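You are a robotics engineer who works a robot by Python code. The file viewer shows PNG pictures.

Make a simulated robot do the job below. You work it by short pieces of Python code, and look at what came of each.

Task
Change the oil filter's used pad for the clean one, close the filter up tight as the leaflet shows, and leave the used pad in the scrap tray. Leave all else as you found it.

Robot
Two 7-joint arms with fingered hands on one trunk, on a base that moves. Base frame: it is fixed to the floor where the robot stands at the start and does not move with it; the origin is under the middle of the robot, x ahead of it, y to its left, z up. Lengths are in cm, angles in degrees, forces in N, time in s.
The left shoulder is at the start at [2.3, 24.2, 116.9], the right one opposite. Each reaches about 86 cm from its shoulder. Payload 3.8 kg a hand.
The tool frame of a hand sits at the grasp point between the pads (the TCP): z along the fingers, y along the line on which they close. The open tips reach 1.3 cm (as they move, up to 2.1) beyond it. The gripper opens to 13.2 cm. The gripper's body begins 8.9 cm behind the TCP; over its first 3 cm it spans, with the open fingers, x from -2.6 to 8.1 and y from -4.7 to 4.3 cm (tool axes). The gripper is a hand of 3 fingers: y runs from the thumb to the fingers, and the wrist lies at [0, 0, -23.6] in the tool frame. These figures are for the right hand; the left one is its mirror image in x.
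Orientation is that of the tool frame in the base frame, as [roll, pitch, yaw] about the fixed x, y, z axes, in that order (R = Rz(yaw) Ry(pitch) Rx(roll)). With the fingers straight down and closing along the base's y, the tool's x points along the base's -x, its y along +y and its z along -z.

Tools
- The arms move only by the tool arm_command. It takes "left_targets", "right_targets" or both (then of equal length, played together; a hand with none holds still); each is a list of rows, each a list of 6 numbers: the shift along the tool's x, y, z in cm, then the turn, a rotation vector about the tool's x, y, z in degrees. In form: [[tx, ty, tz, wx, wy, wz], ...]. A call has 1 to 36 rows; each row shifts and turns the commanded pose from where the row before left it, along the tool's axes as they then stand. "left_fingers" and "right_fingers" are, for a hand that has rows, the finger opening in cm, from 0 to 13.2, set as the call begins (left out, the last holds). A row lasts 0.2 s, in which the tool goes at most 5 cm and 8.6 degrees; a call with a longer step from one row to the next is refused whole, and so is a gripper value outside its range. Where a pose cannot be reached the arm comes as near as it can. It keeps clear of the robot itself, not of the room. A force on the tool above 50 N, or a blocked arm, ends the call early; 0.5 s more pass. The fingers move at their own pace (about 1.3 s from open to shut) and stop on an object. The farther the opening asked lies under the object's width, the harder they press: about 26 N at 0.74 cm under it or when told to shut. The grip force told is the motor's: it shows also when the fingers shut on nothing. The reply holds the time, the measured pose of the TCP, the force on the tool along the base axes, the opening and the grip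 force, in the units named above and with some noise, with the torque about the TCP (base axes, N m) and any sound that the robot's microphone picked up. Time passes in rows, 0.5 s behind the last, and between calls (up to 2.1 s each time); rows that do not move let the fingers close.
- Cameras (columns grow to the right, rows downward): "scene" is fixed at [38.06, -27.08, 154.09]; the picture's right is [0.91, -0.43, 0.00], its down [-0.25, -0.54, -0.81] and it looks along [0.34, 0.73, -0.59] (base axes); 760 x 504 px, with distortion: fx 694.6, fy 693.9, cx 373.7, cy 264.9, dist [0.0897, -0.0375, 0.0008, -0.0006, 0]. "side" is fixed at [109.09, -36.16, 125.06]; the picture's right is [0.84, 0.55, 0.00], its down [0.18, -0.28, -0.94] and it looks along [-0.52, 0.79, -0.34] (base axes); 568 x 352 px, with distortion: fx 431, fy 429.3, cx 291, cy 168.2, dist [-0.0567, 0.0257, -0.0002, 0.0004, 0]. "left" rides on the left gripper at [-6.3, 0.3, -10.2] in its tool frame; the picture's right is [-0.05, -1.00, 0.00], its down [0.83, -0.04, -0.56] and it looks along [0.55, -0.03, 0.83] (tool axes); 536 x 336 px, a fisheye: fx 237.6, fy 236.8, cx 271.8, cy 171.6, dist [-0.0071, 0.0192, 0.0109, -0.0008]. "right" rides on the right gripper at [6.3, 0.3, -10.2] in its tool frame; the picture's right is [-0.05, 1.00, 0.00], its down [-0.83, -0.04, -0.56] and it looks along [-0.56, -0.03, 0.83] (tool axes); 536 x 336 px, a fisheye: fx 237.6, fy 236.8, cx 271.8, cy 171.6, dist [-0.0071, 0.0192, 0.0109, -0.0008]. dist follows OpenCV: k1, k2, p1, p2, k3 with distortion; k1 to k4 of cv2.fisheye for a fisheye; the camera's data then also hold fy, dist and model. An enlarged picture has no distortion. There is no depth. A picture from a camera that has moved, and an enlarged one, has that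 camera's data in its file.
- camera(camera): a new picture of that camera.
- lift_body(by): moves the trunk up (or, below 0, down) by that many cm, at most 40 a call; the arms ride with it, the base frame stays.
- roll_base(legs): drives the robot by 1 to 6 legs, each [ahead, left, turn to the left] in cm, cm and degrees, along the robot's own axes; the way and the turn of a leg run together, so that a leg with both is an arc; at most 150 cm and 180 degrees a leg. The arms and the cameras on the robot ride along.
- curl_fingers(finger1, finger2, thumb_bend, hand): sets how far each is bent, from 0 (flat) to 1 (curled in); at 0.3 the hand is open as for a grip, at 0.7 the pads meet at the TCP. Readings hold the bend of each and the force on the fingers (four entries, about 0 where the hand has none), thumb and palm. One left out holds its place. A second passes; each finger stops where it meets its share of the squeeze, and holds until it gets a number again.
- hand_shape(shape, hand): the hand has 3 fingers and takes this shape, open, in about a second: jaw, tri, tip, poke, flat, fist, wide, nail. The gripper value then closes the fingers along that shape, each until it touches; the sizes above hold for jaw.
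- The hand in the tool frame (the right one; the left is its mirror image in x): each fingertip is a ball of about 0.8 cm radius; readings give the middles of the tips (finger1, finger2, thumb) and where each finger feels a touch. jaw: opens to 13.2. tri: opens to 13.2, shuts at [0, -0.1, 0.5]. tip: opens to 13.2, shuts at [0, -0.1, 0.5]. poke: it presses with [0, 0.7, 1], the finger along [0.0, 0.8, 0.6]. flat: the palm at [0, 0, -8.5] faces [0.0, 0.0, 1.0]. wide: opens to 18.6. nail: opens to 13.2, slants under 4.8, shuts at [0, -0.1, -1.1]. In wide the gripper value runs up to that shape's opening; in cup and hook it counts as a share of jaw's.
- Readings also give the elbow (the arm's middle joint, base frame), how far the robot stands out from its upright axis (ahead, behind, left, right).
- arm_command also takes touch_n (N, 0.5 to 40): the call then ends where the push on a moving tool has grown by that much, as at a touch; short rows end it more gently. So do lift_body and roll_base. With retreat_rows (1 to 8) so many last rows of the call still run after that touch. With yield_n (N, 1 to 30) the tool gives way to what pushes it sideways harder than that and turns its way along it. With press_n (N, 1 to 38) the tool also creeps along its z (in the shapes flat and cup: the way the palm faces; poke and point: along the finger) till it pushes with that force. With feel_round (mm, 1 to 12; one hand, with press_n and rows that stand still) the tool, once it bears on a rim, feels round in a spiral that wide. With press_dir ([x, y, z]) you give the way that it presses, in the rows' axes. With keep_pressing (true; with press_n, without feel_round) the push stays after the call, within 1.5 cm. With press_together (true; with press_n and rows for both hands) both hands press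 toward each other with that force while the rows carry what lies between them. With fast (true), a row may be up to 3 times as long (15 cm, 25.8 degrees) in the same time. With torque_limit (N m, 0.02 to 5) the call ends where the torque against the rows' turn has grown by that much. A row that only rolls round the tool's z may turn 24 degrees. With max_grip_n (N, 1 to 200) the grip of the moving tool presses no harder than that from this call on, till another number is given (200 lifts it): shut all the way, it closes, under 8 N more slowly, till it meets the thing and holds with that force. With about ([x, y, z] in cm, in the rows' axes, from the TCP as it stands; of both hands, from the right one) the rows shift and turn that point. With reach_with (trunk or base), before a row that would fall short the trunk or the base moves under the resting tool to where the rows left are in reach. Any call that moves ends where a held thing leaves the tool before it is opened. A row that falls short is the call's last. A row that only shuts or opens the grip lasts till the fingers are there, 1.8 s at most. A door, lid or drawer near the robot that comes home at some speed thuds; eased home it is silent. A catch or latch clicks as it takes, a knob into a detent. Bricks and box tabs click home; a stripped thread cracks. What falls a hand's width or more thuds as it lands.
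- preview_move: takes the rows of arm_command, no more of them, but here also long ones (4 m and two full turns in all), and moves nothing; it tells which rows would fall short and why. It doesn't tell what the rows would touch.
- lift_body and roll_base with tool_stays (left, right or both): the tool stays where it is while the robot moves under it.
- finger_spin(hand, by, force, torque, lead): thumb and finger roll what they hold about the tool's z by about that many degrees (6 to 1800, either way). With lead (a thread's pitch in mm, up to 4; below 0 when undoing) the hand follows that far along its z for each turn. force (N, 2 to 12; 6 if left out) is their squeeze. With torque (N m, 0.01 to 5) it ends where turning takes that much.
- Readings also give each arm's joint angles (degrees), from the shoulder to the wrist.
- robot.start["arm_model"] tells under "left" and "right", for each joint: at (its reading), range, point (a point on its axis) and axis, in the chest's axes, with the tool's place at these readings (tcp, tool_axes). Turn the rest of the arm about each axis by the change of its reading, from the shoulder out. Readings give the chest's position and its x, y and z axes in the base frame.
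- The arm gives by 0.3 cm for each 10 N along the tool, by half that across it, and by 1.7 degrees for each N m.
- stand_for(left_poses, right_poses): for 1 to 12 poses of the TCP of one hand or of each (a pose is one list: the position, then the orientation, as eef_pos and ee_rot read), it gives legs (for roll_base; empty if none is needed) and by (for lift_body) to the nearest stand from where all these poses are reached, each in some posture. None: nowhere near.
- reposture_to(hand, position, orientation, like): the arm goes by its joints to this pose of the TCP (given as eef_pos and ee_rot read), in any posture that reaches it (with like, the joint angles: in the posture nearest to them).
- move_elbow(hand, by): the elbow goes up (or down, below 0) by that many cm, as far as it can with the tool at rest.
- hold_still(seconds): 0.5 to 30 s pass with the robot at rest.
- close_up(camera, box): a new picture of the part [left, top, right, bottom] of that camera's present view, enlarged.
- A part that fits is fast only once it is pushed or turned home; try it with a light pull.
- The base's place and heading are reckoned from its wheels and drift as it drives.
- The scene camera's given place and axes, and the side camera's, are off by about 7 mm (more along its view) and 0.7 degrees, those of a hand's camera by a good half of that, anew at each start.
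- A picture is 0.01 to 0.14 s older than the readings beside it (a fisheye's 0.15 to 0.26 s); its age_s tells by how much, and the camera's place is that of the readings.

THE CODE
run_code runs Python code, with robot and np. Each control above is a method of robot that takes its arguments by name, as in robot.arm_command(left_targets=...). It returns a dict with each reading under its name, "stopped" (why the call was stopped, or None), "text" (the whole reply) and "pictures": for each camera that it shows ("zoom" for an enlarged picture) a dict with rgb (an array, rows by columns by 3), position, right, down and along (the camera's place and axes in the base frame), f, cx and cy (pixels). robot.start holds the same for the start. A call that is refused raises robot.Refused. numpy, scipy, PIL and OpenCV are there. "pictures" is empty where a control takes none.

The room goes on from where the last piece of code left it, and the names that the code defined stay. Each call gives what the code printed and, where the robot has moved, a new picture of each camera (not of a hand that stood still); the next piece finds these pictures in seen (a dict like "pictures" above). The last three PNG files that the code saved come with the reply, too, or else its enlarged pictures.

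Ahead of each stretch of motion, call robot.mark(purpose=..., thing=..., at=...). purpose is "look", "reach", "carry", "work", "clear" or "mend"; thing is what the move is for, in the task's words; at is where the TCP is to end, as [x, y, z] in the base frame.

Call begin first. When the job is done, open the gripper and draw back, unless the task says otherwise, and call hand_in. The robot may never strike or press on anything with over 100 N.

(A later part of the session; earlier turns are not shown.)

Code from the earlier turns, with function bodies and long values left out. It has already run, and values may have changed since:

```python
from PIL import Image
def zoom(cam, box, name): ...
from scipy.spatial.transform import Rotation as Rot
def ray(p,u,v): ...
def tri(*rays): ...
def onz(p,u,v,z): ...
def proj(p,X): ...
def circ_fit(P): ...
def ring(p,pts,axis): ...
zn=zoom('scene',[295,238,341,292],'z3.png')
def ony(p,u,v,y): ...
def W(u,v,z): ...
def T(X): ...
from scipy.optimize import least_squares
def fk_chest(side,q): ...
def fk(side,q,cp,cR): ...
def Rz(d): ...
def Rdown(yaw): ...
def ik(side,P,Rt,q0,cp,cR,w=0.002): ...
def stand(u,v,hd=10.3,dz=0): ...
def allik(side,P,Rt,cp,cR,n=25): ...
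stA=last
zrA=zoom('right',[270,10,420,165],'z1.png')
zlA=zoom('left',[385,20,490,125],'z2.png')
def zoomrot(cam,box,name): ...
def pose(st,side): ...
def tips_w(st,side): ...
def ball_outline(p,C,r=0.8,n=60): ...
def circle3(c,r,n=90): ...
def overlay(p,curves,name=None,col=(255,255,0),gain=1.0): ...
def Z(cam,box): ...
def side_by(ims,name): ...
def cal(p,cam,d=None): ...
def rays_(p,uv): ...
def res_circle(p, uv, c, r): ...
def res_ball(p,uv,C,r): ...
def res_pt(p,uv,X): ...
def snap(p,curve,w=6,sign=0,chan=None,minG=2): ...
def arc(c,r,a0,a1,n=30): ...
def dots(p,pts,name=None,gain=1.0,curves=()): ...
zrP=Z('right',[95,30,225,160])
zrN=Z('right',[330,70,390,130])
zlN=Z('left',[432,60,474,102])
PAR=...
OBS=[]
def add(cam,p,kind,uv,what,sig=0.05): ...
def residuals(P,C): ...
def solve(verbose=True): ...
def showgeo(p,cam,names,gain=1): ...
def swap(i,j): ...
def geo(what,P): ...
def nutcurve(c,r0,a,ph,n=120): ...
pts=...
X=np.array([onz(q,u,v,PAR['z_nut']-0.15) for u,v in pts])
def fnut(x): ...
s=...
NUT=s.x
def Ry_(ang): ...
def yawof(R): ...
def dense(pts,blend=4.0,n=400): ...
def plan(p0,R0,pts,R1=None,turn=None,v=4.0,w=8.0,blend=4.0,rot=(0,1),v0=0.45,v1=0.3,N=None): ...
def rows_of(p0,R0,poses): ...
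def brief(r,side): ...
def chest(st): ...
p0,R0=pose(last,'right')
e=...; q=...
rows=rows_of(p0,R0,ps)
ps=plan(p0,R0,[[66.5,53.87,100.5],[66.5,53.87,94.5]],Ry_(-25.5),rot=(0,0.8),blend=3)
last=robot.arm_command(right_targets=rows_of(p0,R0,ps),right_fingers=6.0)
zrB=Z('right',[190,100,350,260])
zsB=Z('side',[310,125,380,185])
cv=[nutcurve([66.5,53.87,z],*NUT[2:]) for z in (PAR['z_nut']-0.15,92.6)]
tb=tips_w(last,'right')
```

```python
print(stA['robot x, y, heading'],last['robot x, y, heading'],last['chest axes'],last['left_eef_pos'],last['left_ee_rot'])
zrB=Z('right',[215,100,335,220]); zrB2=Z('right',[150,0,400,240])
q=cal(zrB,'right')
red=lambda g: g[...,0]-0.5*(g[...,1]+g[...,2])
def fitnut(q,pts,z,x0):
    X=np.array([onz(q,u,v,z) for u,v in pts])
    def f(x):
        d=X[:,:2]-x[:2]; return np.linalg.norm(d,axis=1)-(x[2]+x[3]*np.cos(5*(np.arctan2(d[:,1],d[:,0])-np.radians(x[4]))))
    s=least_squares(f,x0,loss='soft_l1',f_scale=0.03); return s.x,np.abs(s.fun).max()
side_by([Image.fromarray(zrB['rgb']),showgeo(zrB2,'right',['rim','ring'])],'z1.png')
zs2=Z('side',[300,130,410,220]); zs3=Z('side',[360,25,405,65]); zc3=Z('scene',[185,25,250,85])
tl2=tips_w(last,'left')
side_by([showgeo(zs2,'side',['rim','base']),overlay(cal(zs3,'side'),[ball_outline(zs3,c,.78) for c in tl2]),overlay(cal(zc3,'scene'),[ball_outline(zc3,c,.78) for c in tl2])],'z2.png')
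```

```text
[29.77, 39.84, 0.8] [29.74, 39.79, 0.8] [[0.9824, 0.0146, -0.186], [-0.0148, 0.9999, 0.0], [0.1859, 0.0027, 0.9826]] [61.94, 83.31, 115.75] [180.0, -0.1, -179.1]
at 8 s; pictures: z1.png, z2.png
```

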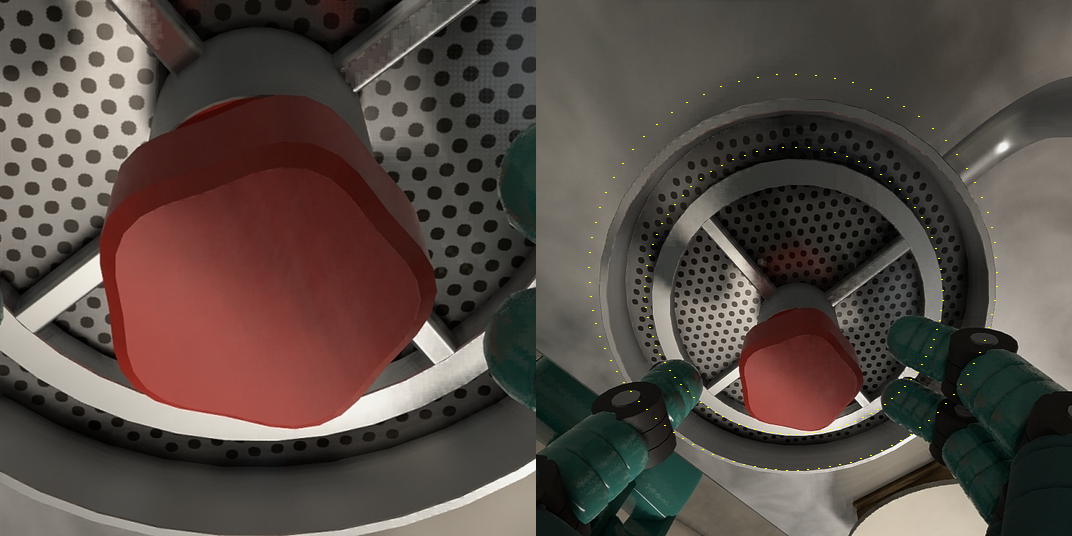

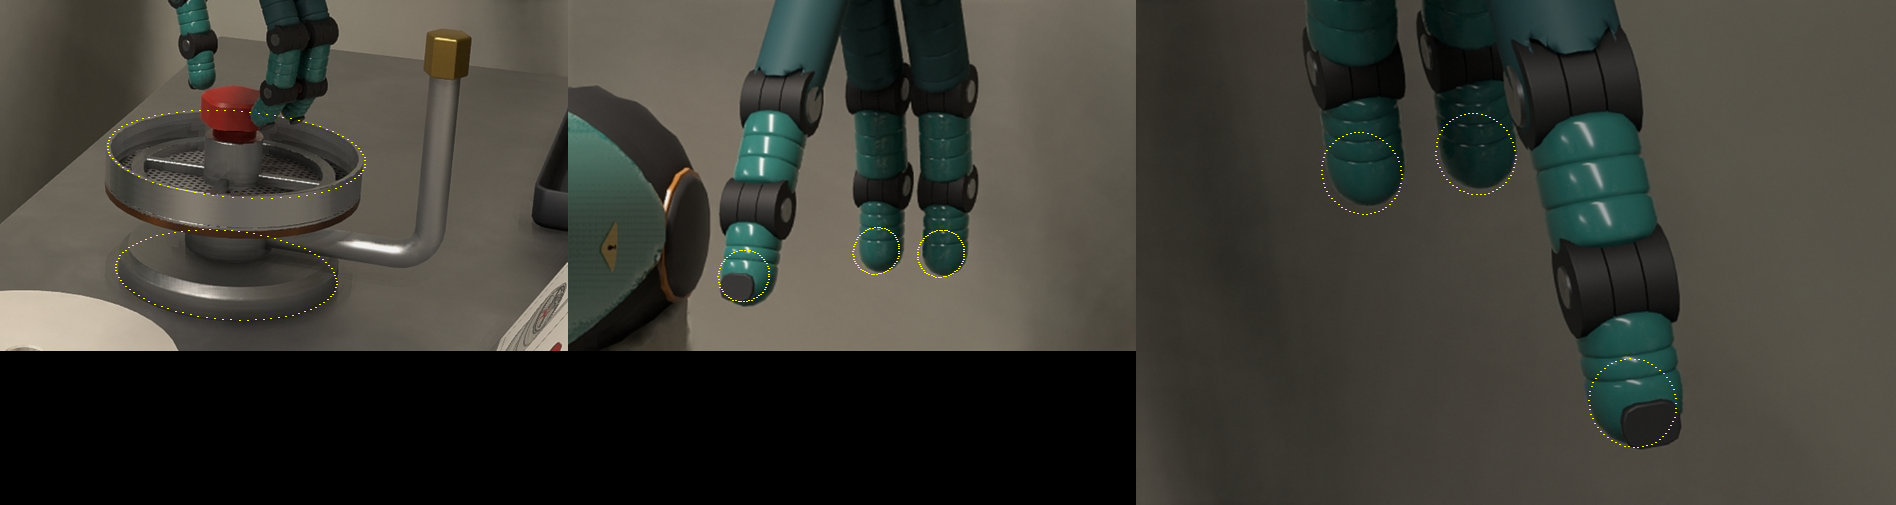

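```python
last=robot.hold_still(seconds=0.5); stB=last
brief(last,'right'); print(last['left_eef_pos'],last['left_ee_rot'])
zrB=Z('right',[215,100,335,220]); zrB2=Z('right',[150,0,400,240]); zlB=Z('left',[385,20,490,125])
zrBF=Z('right',[310,110,400,200]); zrBT=Z('right',[160,140,230,210])
tb=tips_w(last,'right')
cv=[nutcurve([66.5,53.87,z],*NUT[2:]) for z in (PAR['z_nut']-0.15,92.6)]
side_by([overlay(cal(zrB,'right'),cv),showgeo(zrB2,'right',['rim','ring']),showgeo(zlB,'left',['rim','ring','pad'])],'z1.png')
side_by([overlay(cal(z,'right'),[ball_outline(cal(z,'right'),c,r) for c,r in zip(tb,(.75,.75,.88))],gain=1.5) for z in (zrBT,zrBF)],'z2.png')
```

```text
t 8.2 stopped None
  right eef_pos [66.17, 53.76, 94.62]
  right ee_rot [179.9, 0.0, 64.5]
  right force [0.9, -0.6, -0.9]
  right torque [0.02, 0.0, 0.02]
  right finger_gap 5.95
  right gripper_force 0.1
  right finger forces [0.0, 0.1, 0.0, 0.0, 0.1, 0.1]
  right fingertips [[1.23, 3.78, 0.57], [-1.22, 3.83, 0.51], [0.05, -3.76, 0.39]]
  right joint angles [102.2, 13.6, -74.1, 86.0, 90.0, -88.9, 119.3]
  right elbow [65.2, 24.08, 118.49]
  * left_mean force [-0.06, 0.05, 0.07]
  * right_mean force [-0.11, 0.02, -0.43]
  yaw -25.5 chest [28.93, 40.08, 117.24]
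[61.94, 83.31, 115.73] [180.0, -0.1, -179.1]
at 8 s; pictures: scene, side, z1.png, z2.png
```

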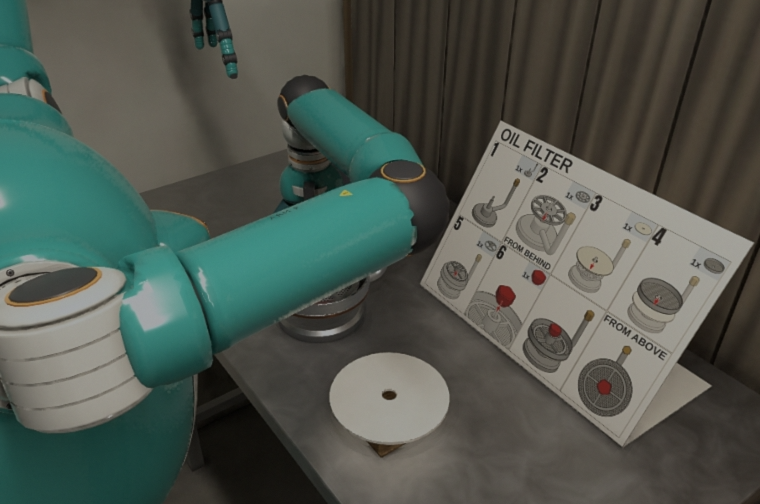

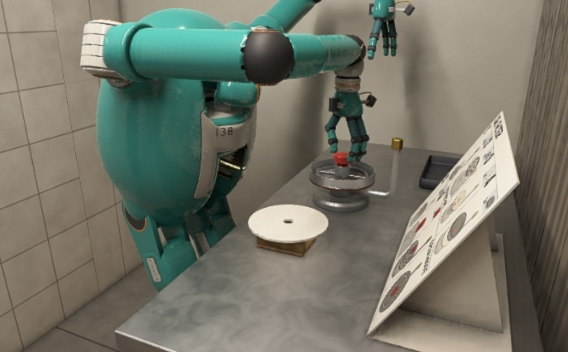

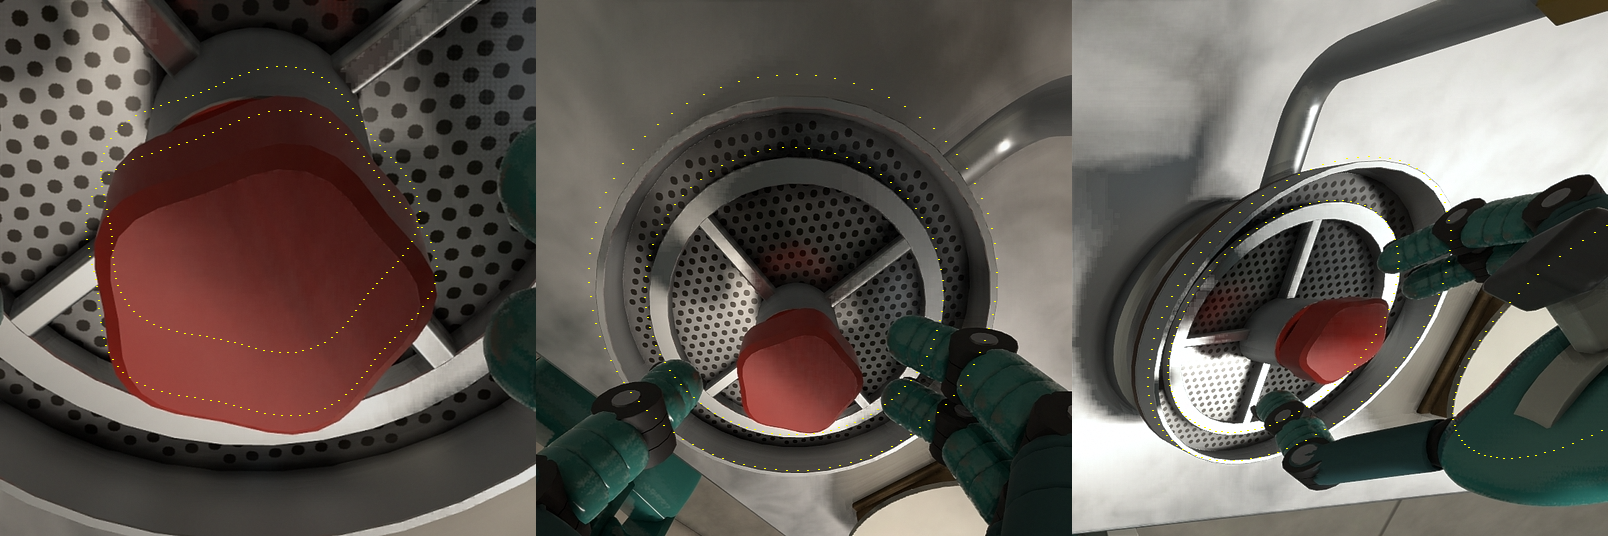

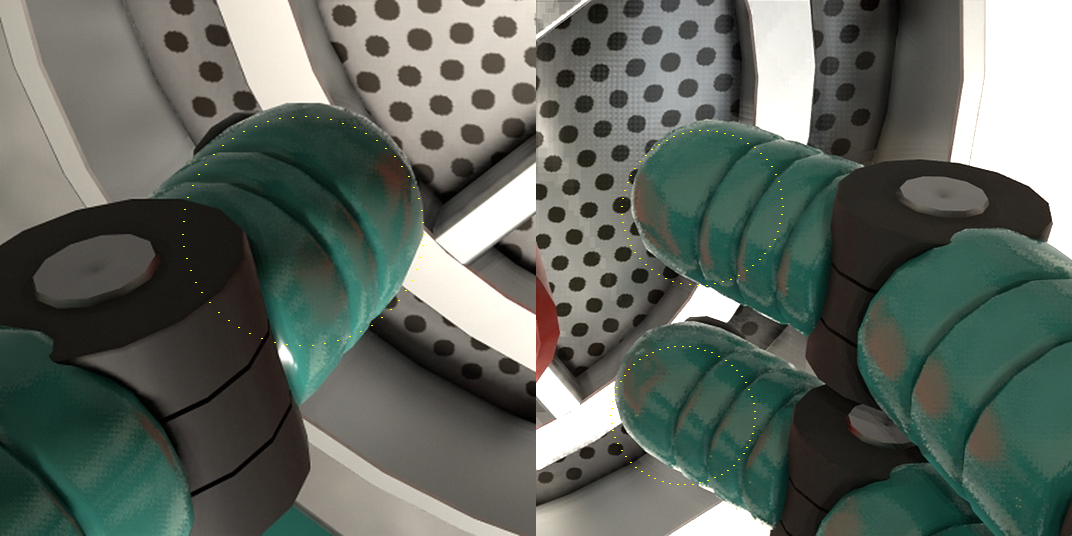

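```python
OBS_A=list(OBS)
OBS[:]=[o for o in OBS if not (o[0] in('left','right') and o[2]!='ball')]
OBS[:]=[o for o in OBS if not (o[0] in('scene','side') and o[2]=='pt' and not isinstance(o[4],str))]
tl2=tips_w(stB,'left')
add('side',zs3,'pt',(312,251),tl2[1],0.03); add('side',zs3,'pt',(376,254),tl2[0],0.03); add('side',zs3,'pt',(181,279),tl2[2],0.04)
add('scene',zc3,'pt',(227,165),tl2[1],0.04); add('scene',zc3,'pt',(341,150),tl2[0],0.04); add('scene',zc3,'pt',(498,397),tl2[2],0.05)
add('right',zrBT,'ball',[(300,103),(350,110),(400,150),(422,205),(415,250)],(tb[2],'rT'),0.15)
add('right',zrBF,'ball',[(96,200),(105,165),(135,135),(170,121),(110,245),(140,270)],(tb[0],'rF'),0.15)
add('right',zrBF,'ball',[(79,395),(88,355),(115,330),(145,321),(95,435)],(tb[1],'rF'),0.15)
n0=len(OBS)
add('right',zrB2,'circ',[(114,305),(261,157),(407,300),(160,200),(360,200)],'ring',0.2)
add('right',zrB2,'circ',[(60,290),(262,96),(461,290),(262,473)],'rim',0.2)
add('left',zlB,'circ',[(97,372),(265,202),(150,436)],'ring',0.2)
add('right',zrB,'pt',(270,305),'nut',0.3)
solve()
cv=[nutcurve([PAR['fx'],PAR['fy'],z],*NUT[2:]) for z in (PAR['z_nut']-0.15,92.6)]
zrB2=Z('right',[150,0,400,240]); zrB3=Z('right',[290,215,420,320])
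side_by([overlay(cal(zrB,'right'),cv),showgeo(zrB2,'right',['rim','ring']),showgeo(zlB,'left',['rim','ring','pad'])],'z1.png')
side_by([showgeo(zrB3,'right',['pad','hole'])],'z2.png')
```

```text
{'fx': ((66.32), (0.06)), 'fy': ((53.37), (0.09)), 'z_rim': ((90.48), (0.14)), 'r_rim': ((8.01), (0.06)), 'z_ring': ((89.39), (0.16)), 'r_ring': ((6.34), (0.05)), 'px': ((66.74), (0.1)), 'py': ((29.15), (0.18)), 'z_pad': ((86.36), (0.21)), 'r_pad': ((8.01), (0.06)), 'r_hole': ((1.05), (0.03)), 'rT': ((0.79), (0.02)), 'rF': ((0.72), (0.02)), 'z_nut': ((94.13), (0.13)), 'z_tab': ((82.11), (0.2)), 'r_base': ((7.02), (0.07)), 'qx': ((78.52), (0.1)), 'qy': ((55.7), (0.18)), 'z_pipe': ((99.56), (0.14)), 'sx': ((66.29), (0.05)), 'sy': ((53.39), (0.07)), 'gx': ((66.26), (0.05)), 'gy': ((53.38), (0.08))}
{'left': array([-0.07,  0.24, -0.05,  0.04,  0.12,  0.5 ]), 'right': array([-0.03, -0.07,  0.01, -0.17,  0.63,  0.06]), 'scene': array([-0.44,  0.13, -2.45,  0.12,  0.21, -0.12]), 'side': array([ 0.27, -0.53, -0.31, -0.08,  0.25, -0.8 ])}
[('right', 'ball', 2.3), ('right', 'ball', 1.6), ('right', 'ball', 1.9), ('left', 'ball', 0.7), ('left', 'ball', 0.6), ('left', 'ball', 0.6), ('scene', 'rim', 0.9), ('side', 'rim', 2.9), ('scene', 'ring', 0.2), ('scene', 'base', 0.6), ('side', 'base', 1.5), ('scene', 'pad', 0.8), ('side', 'pad', 0.2), ('scene', 'hole', 1.2), ('scene', 'nut', 0.4), ('side', 'nut', 0.5), ('scene', 'pipe', 0.1), ('side', 'pipe', 0.2), ('side', 'pt', 0.2), ('side', 'pt', 0.3), ('side', 'pt', 1.0), ('scene', 'pt', 0.6), ('scene', 'pt', 0.3), ('scene', 'pt', 0.4), ('right', 'ball', 1.7), ('right', 'ball', 1.0), ('right', 'ball', 5.0), ('right', 'ring', 1.6), ('right', 'rim', 0.7), ('left', 'ring', 0.6), ('right', 'nut', 0.7)]
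at 8 s; pictures: z1.png, z2.png
```

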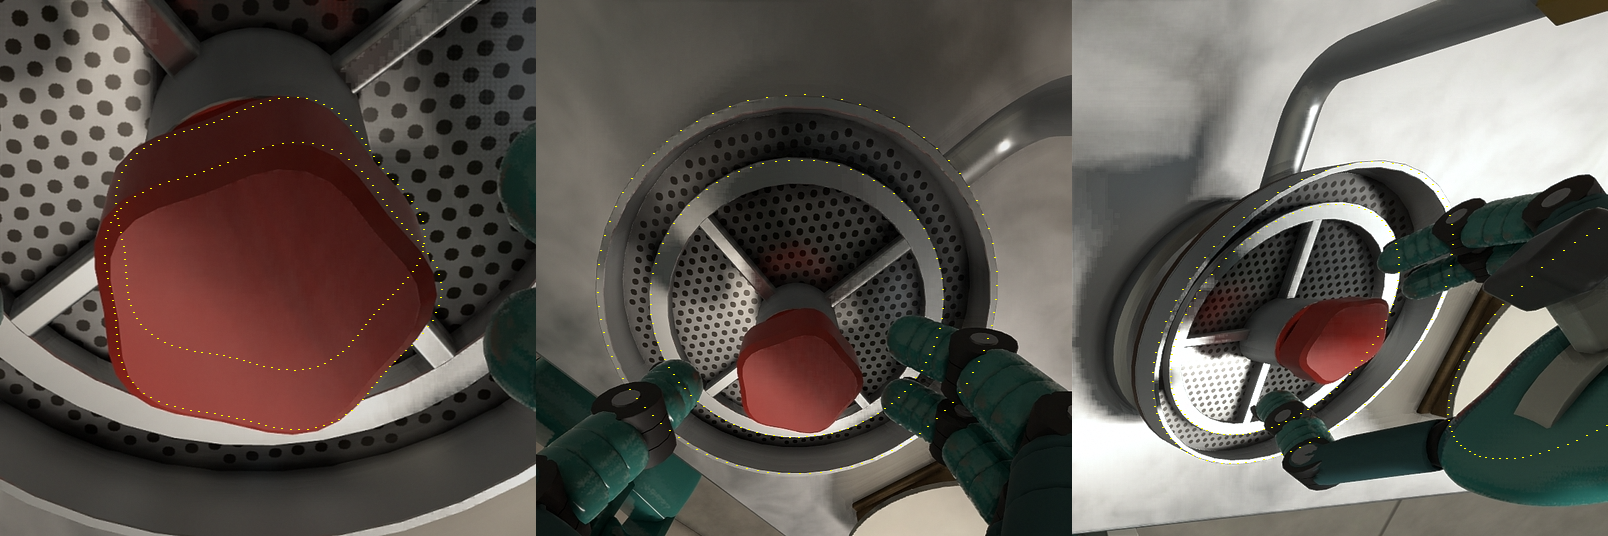

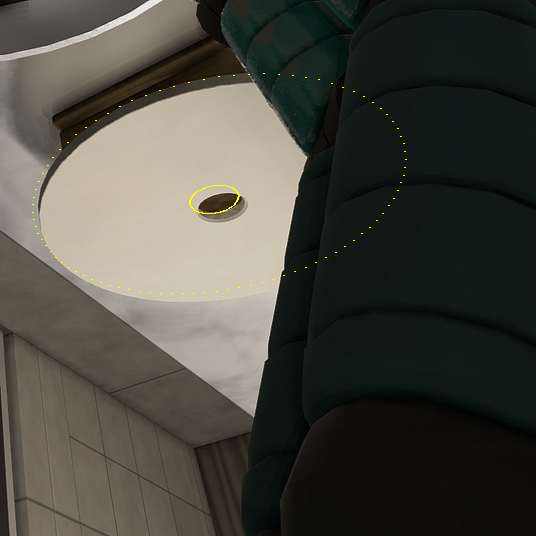

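```python
add('right',zrB3,'circ',[(196,210),(248,204),(222,222),(222,192)],'hole',0.1)
add('right',zrB3,'circ',[(39,215),(180,302),(240,82),(90,283)],'pad',0.1)
solve()
q=cal(zrB,'right')
pts=[(290,143),(330,152),(375,200),(420,255),(436,295),(420,335),(370,392),(335,425),(290,433),(220,420),(160,405),(125,370),(108,300),(100,240),(125,198),(200,170)]
NUT,e=fitnut(q,pts,PAR['z_nut']-0.15,NUT); print(NUT,e)
pts=[(290,97),(330,110),(250,103),(180,128),(130,150)]
for z in (92.4,92.6,92.8):
    X=np.array([onz(q,u,v,z) for u,v in pts]); d=X[:,:2]-NUT[:2]
    print(z,np.linalg.norm(d,axis=1)-(NUT[2]+NUT[3]*np.cos(5*(np.arctan2(d[:,1],d[:,0])-np.radians(NUT[4])))))
```

```text
{'fx': ((66.36), (0.05)), 'fy': ((53.41), (0.08)), 'z_rim': ((90.59), (0.13)), 'r_rim': ((7.96), (0.05)), 'z_ring': ((89.5), (0.15)), 'r_ring': ((6.3), (0.05)), 'px': ((66.85), (0.07)), 'py': ((29.2), (0.17)), 'z_pad': ((86.63), (0.15)), 'r_pad': ((7.95), (0.04)), 'r_hole': ((1.07), (0.03)), 'rT': ((0.8), (0.02)), 'rF': ((0.71), (0.02)), 'z_nut': ((94.24), (0.12)), 'z_tab': ((82.29), (0.17)), 'r_base': ((6.99), (0.06)), 'qx': ((78.49), (0.09)), 'qy': ((55.73), (0.17)), 'z_pipe': ((99.66), (0.12)), 'sx': ((66.33), (0.05)), 'sy': ((53.46), (0.07)), 'gx': ((66.3), (0.05)), 'gy': ((53.45), (0.07))}
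{'left': array([-0.09,  0.24, -0.05,  0.04,  0.17,  0.45]), 'right': array([ 0.06, -0.01,  0.  ,  0.12,  0.32,  0.1 ]), 'scene': array([ 0.16, -0.06, -1.94,  0.1 , -0.11, -0.19]), 'side': array([ 0.41, -0.75,  0.17, -0.11,  0.24, -0.8 ])}
[('right', 'ball', 2.5), ('right', 'ball', 1.7), ('right', 'ball', 1.7), ('left', 'ball', 0.6), ('left', 'ball', 0.6), ('left', 'ball', 0.6), ('scene', 'rim', 0.8), ('side', 'rim', 3.3), ('scene', 'ring', 0.6), ('scene', 'base', 0.7), ('side', 'base', 1.7), ('scene', 'pad', 0.8), ('side', 'pad', 0.2), ('scene', 'hole', 1.6), ('scene', 'nut', 0.7), ('side', 'nut', 0.6), ('scene', 'pipe', 0.1), ('side', 'pipe', 0.1), ('side', 'pt', 0.2), ('side', 'pt', 0.4), ('side', 'pt', 1.3), ('scene', 'pt', 0.6), ('scene', 'pt', 0.4), ('scene', 'pt', 0.1), ('right', 'ball', 1.7), ('right', 'ball', 1.1), ('right', 'ball', 5.3), ('right', 'ring', 1.6), ('right', 'rim', 1.2), ('left', 'ring', 0.8), ('right', 'nut', 0.8), ('right', 'hole', 1.0), ('right', 'pad', 0.2)]
[66.31 53.42  2.06  0.12 46.53] 0.08073612124981144
92.4 [-0.09 -0.07 -0.07 -0.06  0.  ]
92.6 [-0.02 -0.02  0.    0.02  0.05]
92.8 [0.06 0.04 0.08 0.09 0.1 ]
at 8 s; pictures: none, as the robot has not moved
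```

```python
def go(side,pts,R1=None,fingers=None,still=0,p0R0=None,kw={},**pk):
    global last
    p0,R0=pose(last,side) if p0R0 is None else p0R0
    rows=rows_of(p0,R0,plan(p0,R0,pts,R1,**pk))+[[0.]*6]*still
    a={side+'_targets':rows}
    if fingers is not None: a[side+'_fingers']=fingers
    last=robot.arm_command(**a,**kw); return last
def grip(side,g,n=1,**kw):
    global last
    last=robot.arm_command(**{side+'_targets':[[0.]*6]*n,side+'_fingers':g},**kw); return last
AX=np.array([66.32,53.42])
robot.mark(purpose='reach',thing="oil filter's red nut",at=[66.32,53.42,93.8])
go('right',[[*AX,93.8]],Ry_(-25.5),N=2)
print(last['right_eef_pos'])
grip('right',0,n=3); brief(last,'right')
zz=Z('right',[200,90,350,230]); zz2=Z('side',[310,125,380,185])
side_by([Image.fromarray(zz['rgb']),Image.fromarray(zz2['rgb'])],'z1.png')
```

```text
[66.38, 53.49, 93.59]
t 10.8 stopped None
  right eef_pos [66.29, 53.6, 93.59]
  right ee_rot [179.9, 0.0, 64.6]
  right force [-1.4, -0.6, -0.4]
  right torque [-0.01, 0.0, 0.02]
  right finger_gap 3.56
  right gripper_force 21.3
  right finger forces [8.4, 7.8, 0.0, 0.1, 17.6, 0.1]
  right fingertips [[1.23, 2.29, 0.52], [-1.2, 2.34, 0.49], [-0.01, -2.71, 0.4]]
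  right joint angles [101.2, 13.9, -74.8, 86.5, 89.1, -88.3, 119.2]
  right elbow [65.41, 23.42, 118.17]
  * left_mean force [-0.09, 0.07, -0.22]
  * right_mean force [-0.65, 0.0, 0.17]
  * right_touch [[0.94, 1.8, 0.43], [-0.88, 1.86, 0.48], [0.06, -2.22, 0.47]]
  * right joints allow a turn about the tool's z of [50.0, -290.0]
  yaw -25.4 chest [28.92, 40.09, 117.23]
at 11 s; pictures: scene, right, side, z1.png
```

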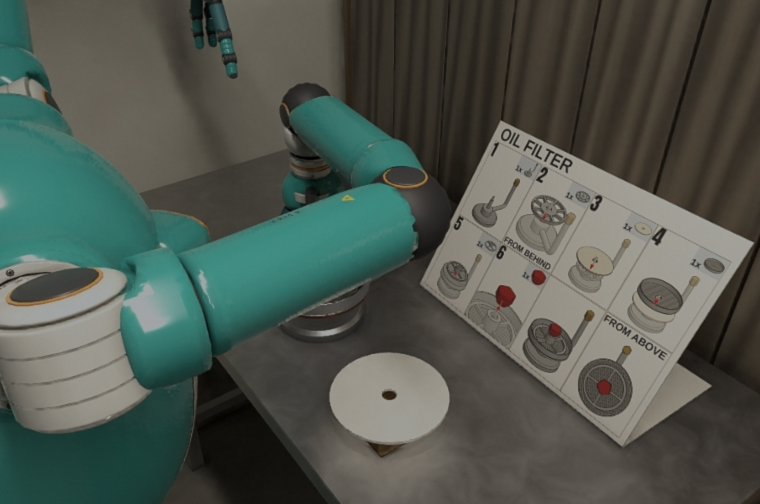

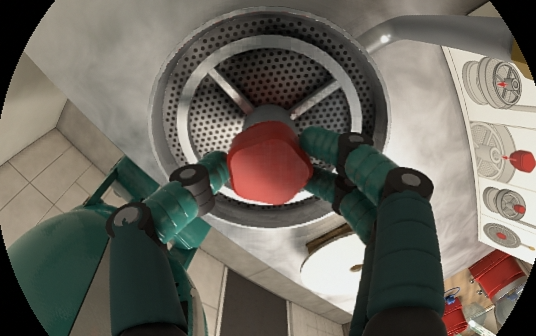

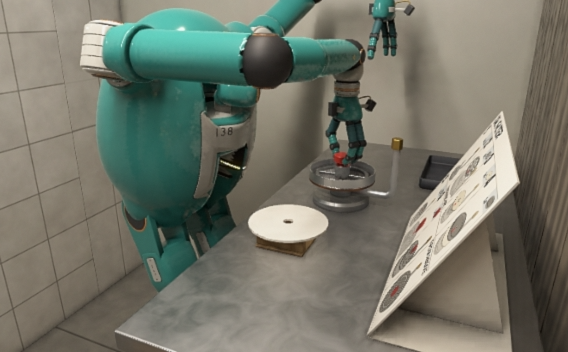

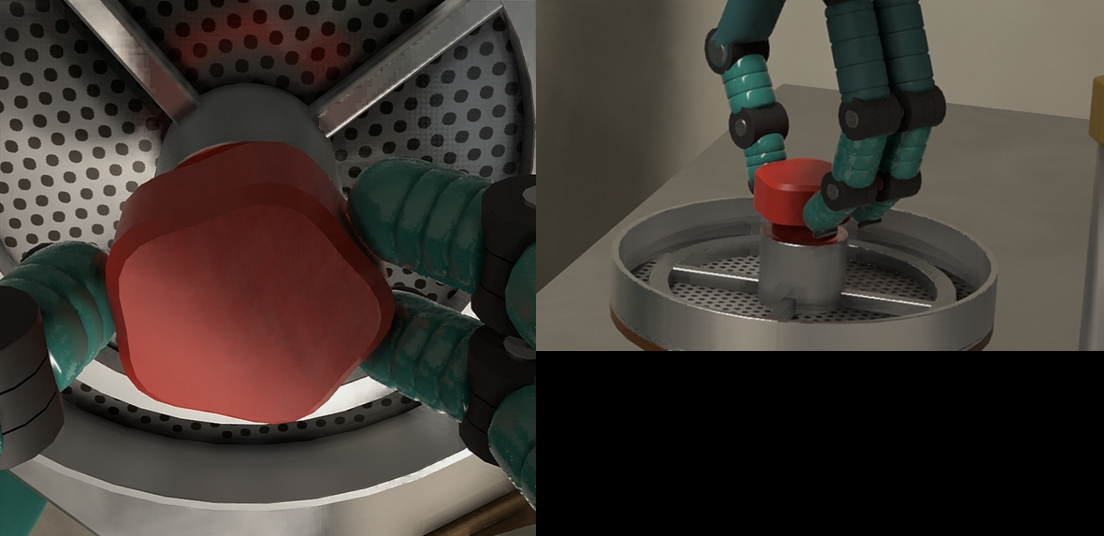

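```python
def pipe_px():
    p=Z('side',[385,130,411,156]); g=p['rgb'].astype(float); m=(g[...,0]-g[...,2]>45)&(g[...,0]>g[...,1]); ys,xs=np.nonzero(m)
    return np.array([xs.mean()-p['cx'],ys.mean()-p['cy']])/p['f']*105, int(m.sum())
pipe0=pipe_px(); print(pipe0)
def rd(r,s='right'): 
    print(r['time'],r['stopped'],r[s+'_eef_pos'],'yaw',round(yawof(pose(r,s)[1]),1),'F',r.get(s+'_mean force',r[s+'_force']),'T',r[s+'_torque'],'gap',r[s+'_finger_gap'],r[s+'_finger forces'],[ (k,r[k]) for k in r if 'sound' in k or 'heard' in k])
robot.mark(purpose='work',thing="oil filter's red nut",at=[66.3,53.6,93.6])
for i in range(3):
    last=robot.arm_command(right_targets=[[0,0,0,0,0,-3]]*2,torque_limit=1.2); rd(last)
    d=pipe_px()[0]-pipe0[0]; print('pipe moved',d)
    if np.linalg.norm(d)>0.3: break
print(last['text'])
zz=Z('right',[200,90,350,230]); zz2=Z('right',[150,0,400,240])
side_by([Image.fromarray(zz['rgb']),Image.fromarray(zz2['rgb'])],'z1.png')
```

```text
(array([25.64, -6.07]), 18407)
11.5 None [66.3, 53.59, 93.59] yaw -19.8 F [-2.5, 0.3, -0.5] T [0.0, -0.02, -0.04] gap 3.51 [11.3, 10.8, 0.0, 0.0, 24.1, 0.0] []
pipe moved [ 0. -0.]
12.1 None [66.3, 53.6, 93.59] yaw -13.9 F [-3.8, 0.5, -0.3] T [0.01, 0.0, -0.01] gap 3.51 [11.3, 10.8, 0.0, 0.1, 24.6, 0.0] []
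pipe moved [ 0. -0.]
12.7 None [66.29, 53.6, 93.6] yaw -7.9 F [-3.6, 1.5, -0.1] T [0.01, -0.01, -0.01] gap 3.51 [11.5, 10.5, 0.1, 0.0, 24.1, 0.0] []
pipe moved [0. 0.]
time: 12.7
left_eef_pos: [61.92, 83.33, 115.74]
left_ee_rot: [180.0, -0.1, -179.1]
left_force: [0.3, 0.2, -1.0]
left_torque: [-0.03, -0.01, -0.03]
left_finger_gap: 13.18
left_gripper_force: 0.0
left_shape: jaw
left_bend: [0.3, 0.3, 0.3]
left_finger forces: [0.1, 0.1, 0.0, 0.0, 0.0, 0.0]
left_fingertips: [[-1.17, 7.37, 0.46], [1.16, 7.42, 0.53], [0.01, -7.53, 0.35]]
left_joint angles: [23.1, 121.2, 4.6, 105.0, -55.7, 97.1, -67.9]
left_elbow: [33.87, 92.21, 134.14]
right_eef_pos: [66.29, 53.6, 93.6]
right_ee_rot: [-179.9, -0.2, 82.1]
right_force: [-3.6, 1.5, -0.1]
right_torque: [0.01, -0.01, -0.01]
right_finger_gap: 3.51
right_gripper_force: 26.0
right_shape: jaw
right_bend: [0.61, 0.61, 0.58]
right_finger forces: [11.5, 10.5, 0.1, 0.0, 24.1, 0.0]
right_fingertips: [[1.23, 2.29, 0.52], [-1.15, 2.32, 0.5], [-0.01, -2.71, 0.4]]
right_touch: [[1.11, 1.77, 0.44], [-0.94, 1.88, 0.51], [0.07, -2.12, 0.42]]
right_joint angles: [101.5, 14.1, -75.2, 86.5, 89.7, -87.8, 101.5]
right_elbow: [65.38, 23.42, 118.47]
right joints allow a turn about the tool's z of: [70.0, -270.0]
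trunk travel left (down, up): [-46.8, 1.4]
robot x, y, heading: [29.74, 39.8, 0.9]
stands out: [43.3, 28.0, 59.2, 30.9]
chest position: [28.9, 40.1, 117.24]
chest axes: [[0.9826, 0.0146, -0.1854], [-0.0149, 0.9999, -0.0001], [0.1854, 0.0029, 0.9827]]
at 13 s; pictures: scene, right, side, z1.png
```

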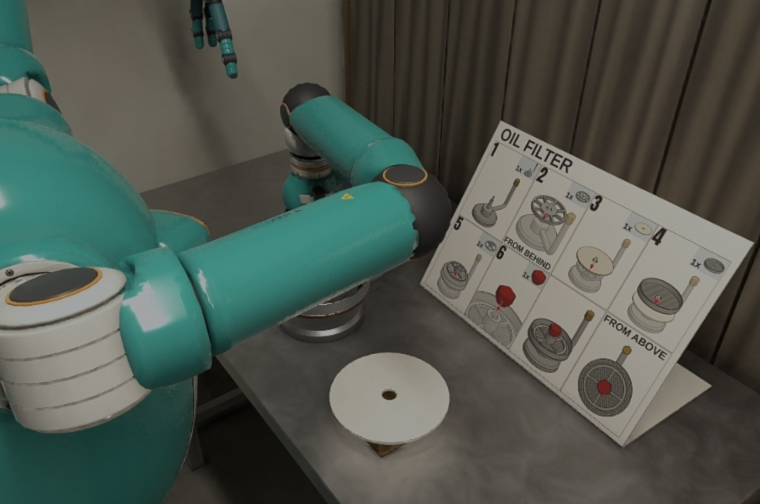

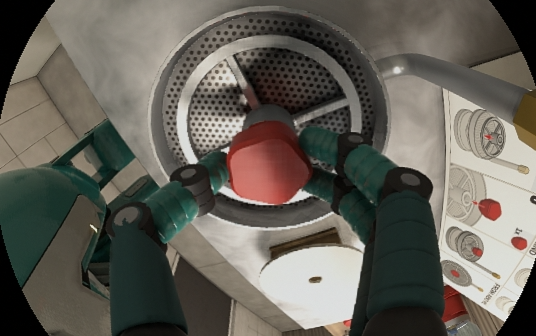

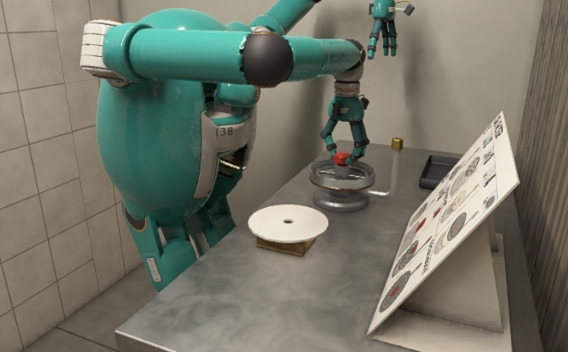

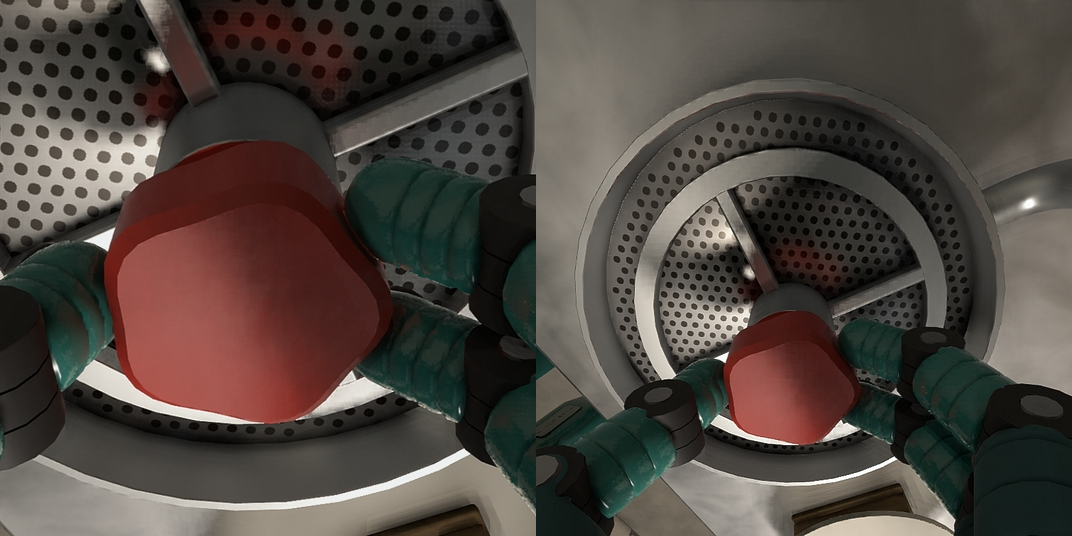

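```python
def tshift(side,dw):  # world shift -> tool axes
    return pose(last,side)[1].T@np.array(dw,float)
sh=tshift('right',[-0.06,0.04,0])
turned=18
rows=[[sh[0],sh[1],0,0,0,-8]]+[[0,0,-0.008,0,0,-22]]*5+[[0,0,-0.005,0,0,-14]]
try:
    last=robot.arm_command(right_targets=rows+[[0.]*6]*2,torque_limit=0.6); turned+=132; rd(last); print(last['right_fingertips'],last['right_joint angles'])
except robot.Refused as e: print('refused',e)
print(pipe_px()[0]-pipe0[0])
```

```text
14.5 None [66.13, 53.42, 93.72] yaw 124.6 F [-3.87, -1.58, 0.13] T [0.0, 0.03, -0.04] gap 3.46 [13.2, 12.0, 0.1, 0.0, 22.5, 0.1] []
[[1.23, 2.29, 0.52], [-1.15, 2.32, 0.5], [0.02, -2.69, 0.25]] [101.4, 14.2, -74.7, 86.8, 89.6, -88.3, -30.8]
[0.01 0.  ]
at 15 s; pictures: scene, right, side, 078_zoom.png
```

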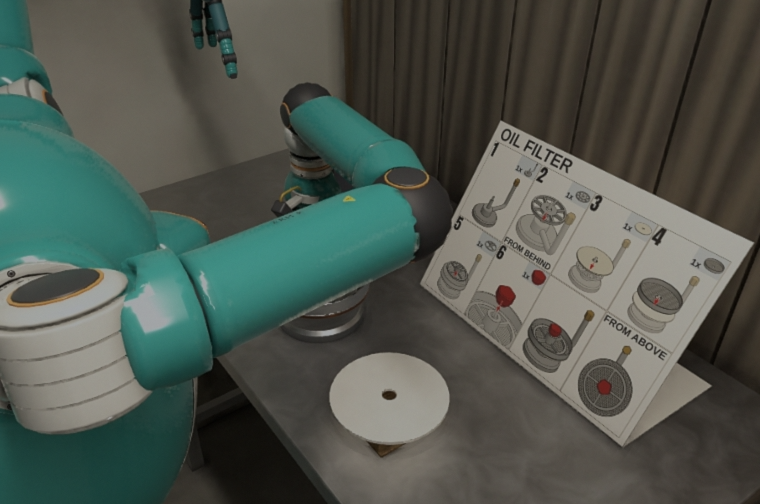

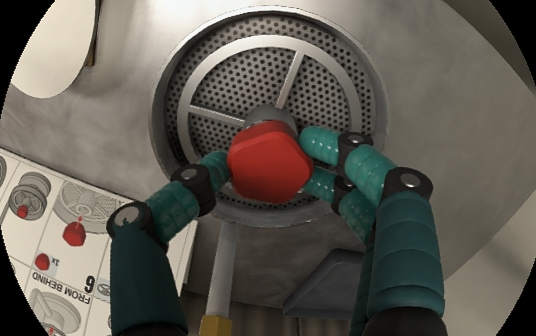

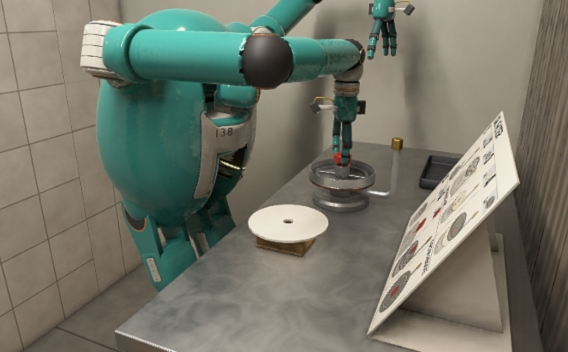

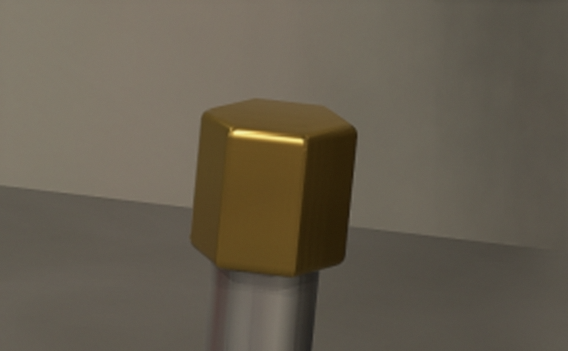

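```python
sh=tshift('right',[-0.08,-0.03,0])
rows=[[sh[0],sh[1],-0.02,0,0,-14]]+[[0,0,-0.025,0,0,-22]]*5+[[0,0,-0.02,0,0,-14]]
last=robot.arm_command(right_targets=rows+[[0.]*6]*2,torque_limit=0.6,about=[-0.12,-0.02,0]); turned+=138; rd(last); print(last['right_fingertips'],last['right_joint angles'])
zs_1=Z('side',[325,145,360,175]); zz=Z('right',[200,90,350,230])
cv=[nutcurve([66.32,53.42,z],NUT[2],NUT[3],NUT[4]+turned) for z in (PAR['z_nut']-0.15,92.6)]+[circle3([66.32,53.42,91.65],1.78)]
side_by([overlay(cal(zs_1,'side'),cv),overlay(cal(zsB,'side'),cv),Image.fromarray(zz['rgb'])],'z1.png')
```

```text
16.4 None [66.31, 53.48, 93.77] yaw -97.8 F [-5.13, -0.47, -0.1] T [-0.1, 0.04, -0.03] gap 3.41 [13.0, 13.3, 0.1, 0.1, 24.4, 0.0] []
[[1.18, 2.44, 0.47], [-1.2, 2.41, 0.48], [-0.04, -2.61, 0.29]] [101.5, 14.2, -74.7, 86.4, 89.7, -88.2, -168.8]
at 16 s; pictures: scene, right, side, z1.png
```

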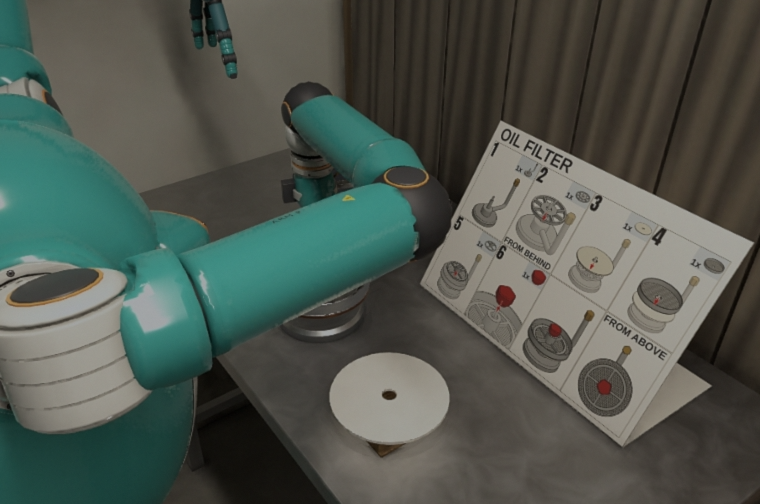

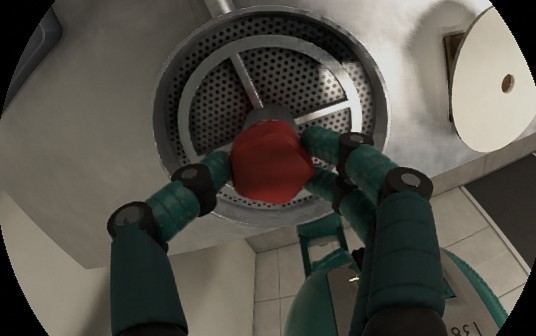

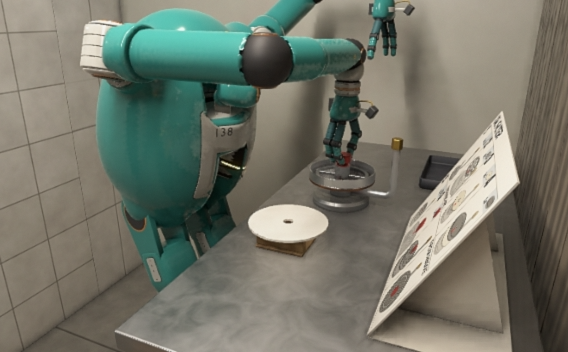

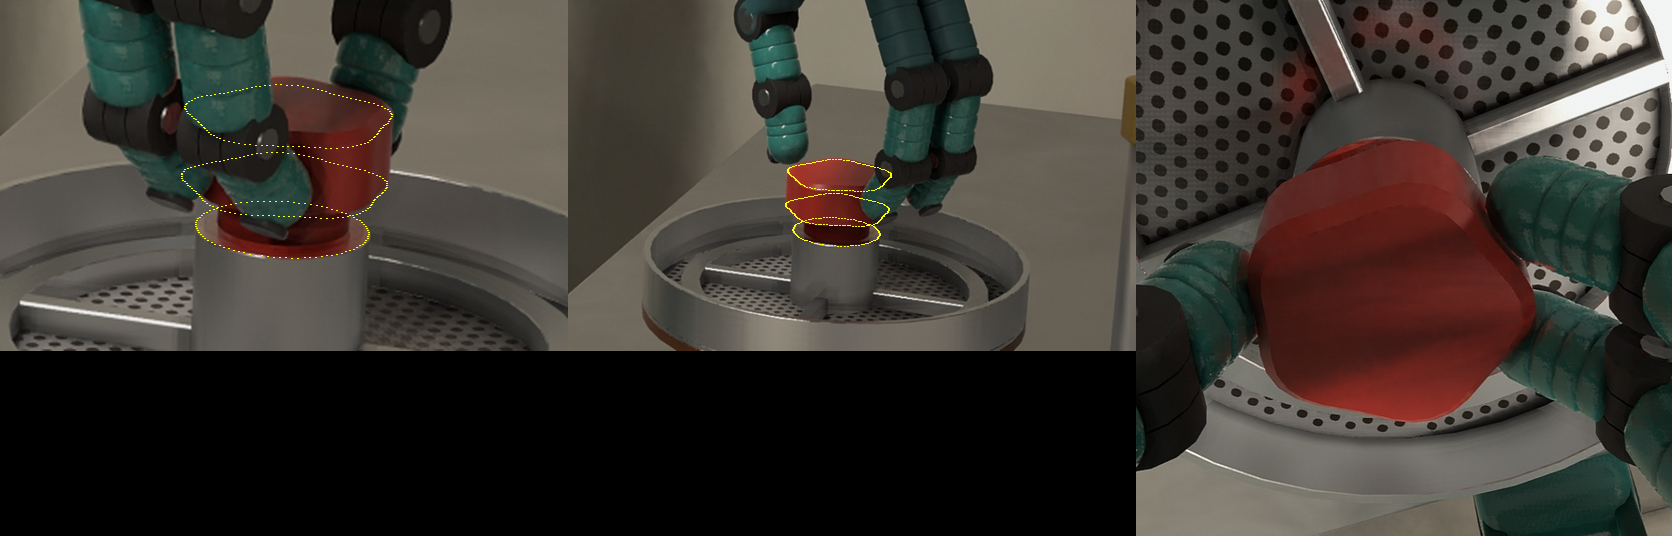

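```python
sh=tshift('right',[-0.15,0,0.2])
last=robot.arm_command(right_targets=[[*sh,0,0,0]]+[[0.]*6]*2); rd(last); print(last['right_fingertips'])
```

```text
17.1 None [66.29, 53.48, 93.81] yaw -97.9 F [-2.19, 0.93, -5.91] T [-0.11, -0.03, 0.02] gap 3.4 [12.8, 11.9, 0.0, 0.0, 23.8, 0.0] []
[[1.18, 2.44, 0.47], [-1.2, 2.41, 0.48], [0.04, -2.63, 0.4]]
at 17 s; pictures: scene, side
```

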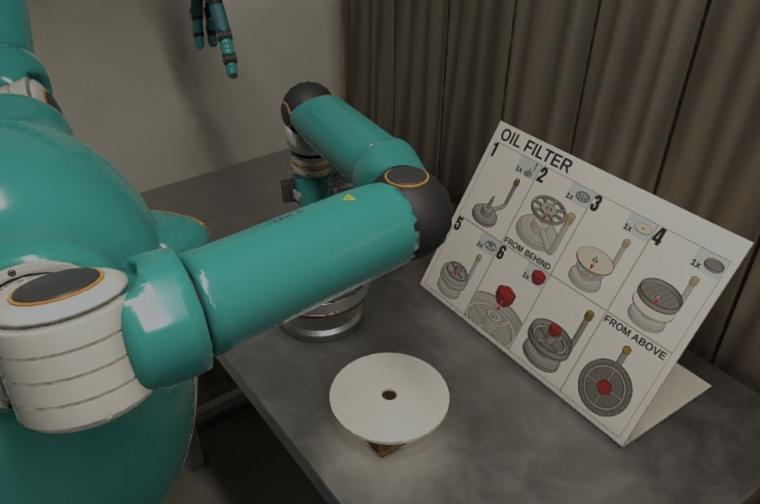

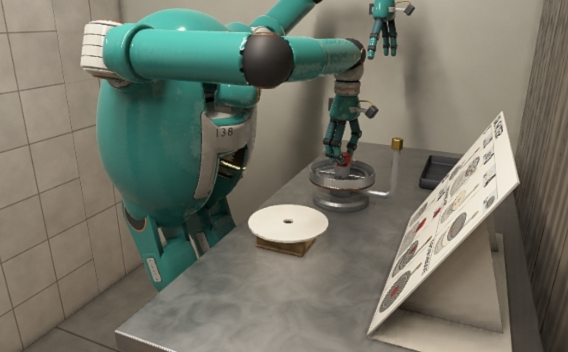

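```python
AB=[-0.10,-0.03,0]
PROF=np.array([12]+[24]*11+[12],float)*0.9999
def swing(sign,dz,fingers=None,pre=0,post=0,prof=PROF,extra=0,**kw):
    global last
    rows=[[0.]*6]*pre+[[0,0,-dz*a/prof.sum(),0,0,sign*a] for a in prof]
    if extra: rows[-1]=list(rows[-1]); rows[-1][2]-=extra
    rows+=[[0.]*6]*post
    if fingers is not None: kw['right_fingers']=fingers
    last=robot.arm_command(right_targets=rows,about=AB,**kw); return last
def undo_stroke(back_dz=0.0,lead=0.2,pull=0.2):
    global turned
    robot.mark(purpose='work',thing="oil filter's red nut",at=list(np.array(last['right_eef_pos'])+[0,0,0.2]))
    swing(+1,back_dz,fingers=5.5,pre=1); rd(last)
    grip('right',0,n=1); rd(last); print(last['right_fingertips'])
    swing(-1,lead,extra=pull,post=2,torque_limit=0.6); turned+=288; rd(last); print(last['right_fingertips'],last['right_joint angles'])
undo_stroke(back_dz=-0.05)
def nutview(dz):
    zs_1=Z('side',[325,142,360,172]); zz=Z('right',[200,90,350,230])
    cv=[nutcurve([66.32,53.42,z+dz],NUT[2],NUT[3],NUT[4]+turned) for z in (PAR['z_nut']-0.15,92.6)]+[circle3([66.32,53.42,91.65],1.78)]
    side_by([overlay(cal(zs_1,'side'),cv),Image.fromarray(zz['rgb'])],'z1.png')
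nutview(0.4)
```

```text
21.8 None [66.47, 53.7, 94.1] yaw -25.5 F [0.0, -0.8, 0.6] T [0.02, 0.0, 0.02] gap 5.45 [0.0, 0.0, 0.0, 0.0, 0.0, 0.0] []
23.1 None [66.26, 53.69, 94.2] yaw -25.5 F [-0.07, 0.03, 0.04] T [-0.01, -0.05, -0.02] gap 3.15 [5.4, 6.2, 0.1, 0.0, 12.6, 0.2] []
[[1.24, 2.25, 0.57], [-1.16, 2.51, 0.53], [-0.02, -2.61, 0.39]]
Traceback (most recent call last):
  File "code27", line 16, in <module>
    undo_stroke(back_dz=-0.05)
    ~~~~~~~~~~~^^^^^^^^^^^^^^^
  File "code27", line 15, in undo_stroke
    swing(-1,lead,extra=pull,post=2,torque_limit=0.6); turned+=288; rd(last); print(last['right_fingertips'],last['right_joint angles'])
    ~~~~~^^^^^^^^^^^^^^^^^^^^^^^^^^^^^^^^^^^^^^^^^^^^
  File "code27", line 9, in swing
    last=robot.arm_command(right_targets=rows,about=AB,**kw); return last
Refused: row 13 steps farther than a row can; nothing moved
at 23 s; pictures: scene, right, side
```

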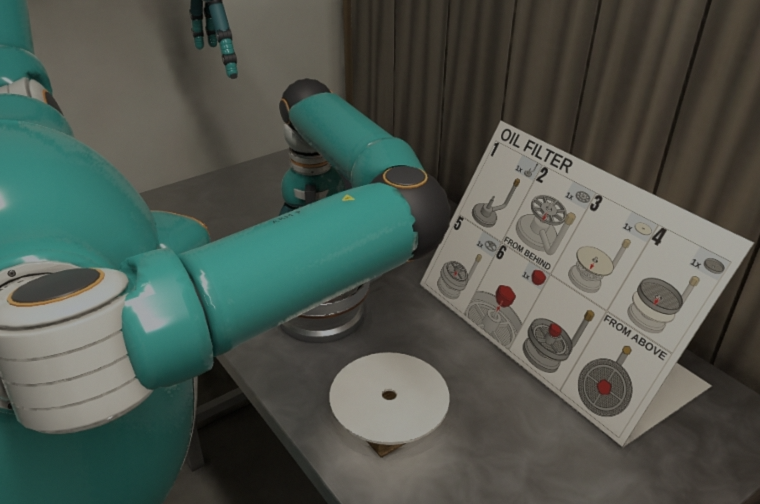

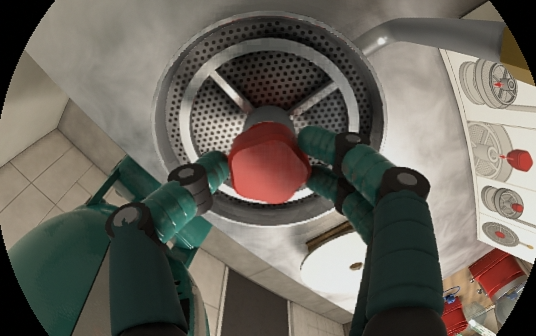

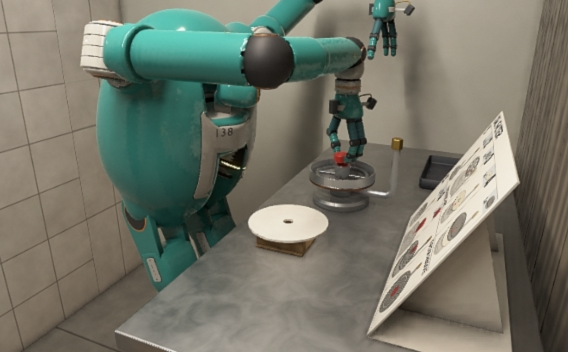

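```python
nutview(0.2); print(last['right_touch'],last['right_bend'])
```

```text
Traceback (most recent call last):
  File "code28", line 1, in <module>
    nutview(0.2); print(last['right_touch'],last['right_bend'])
    ^^^^^^^
NameError: name 'nutview' is not defined
at 23 s; pictures: none, as the robot has not moved
```

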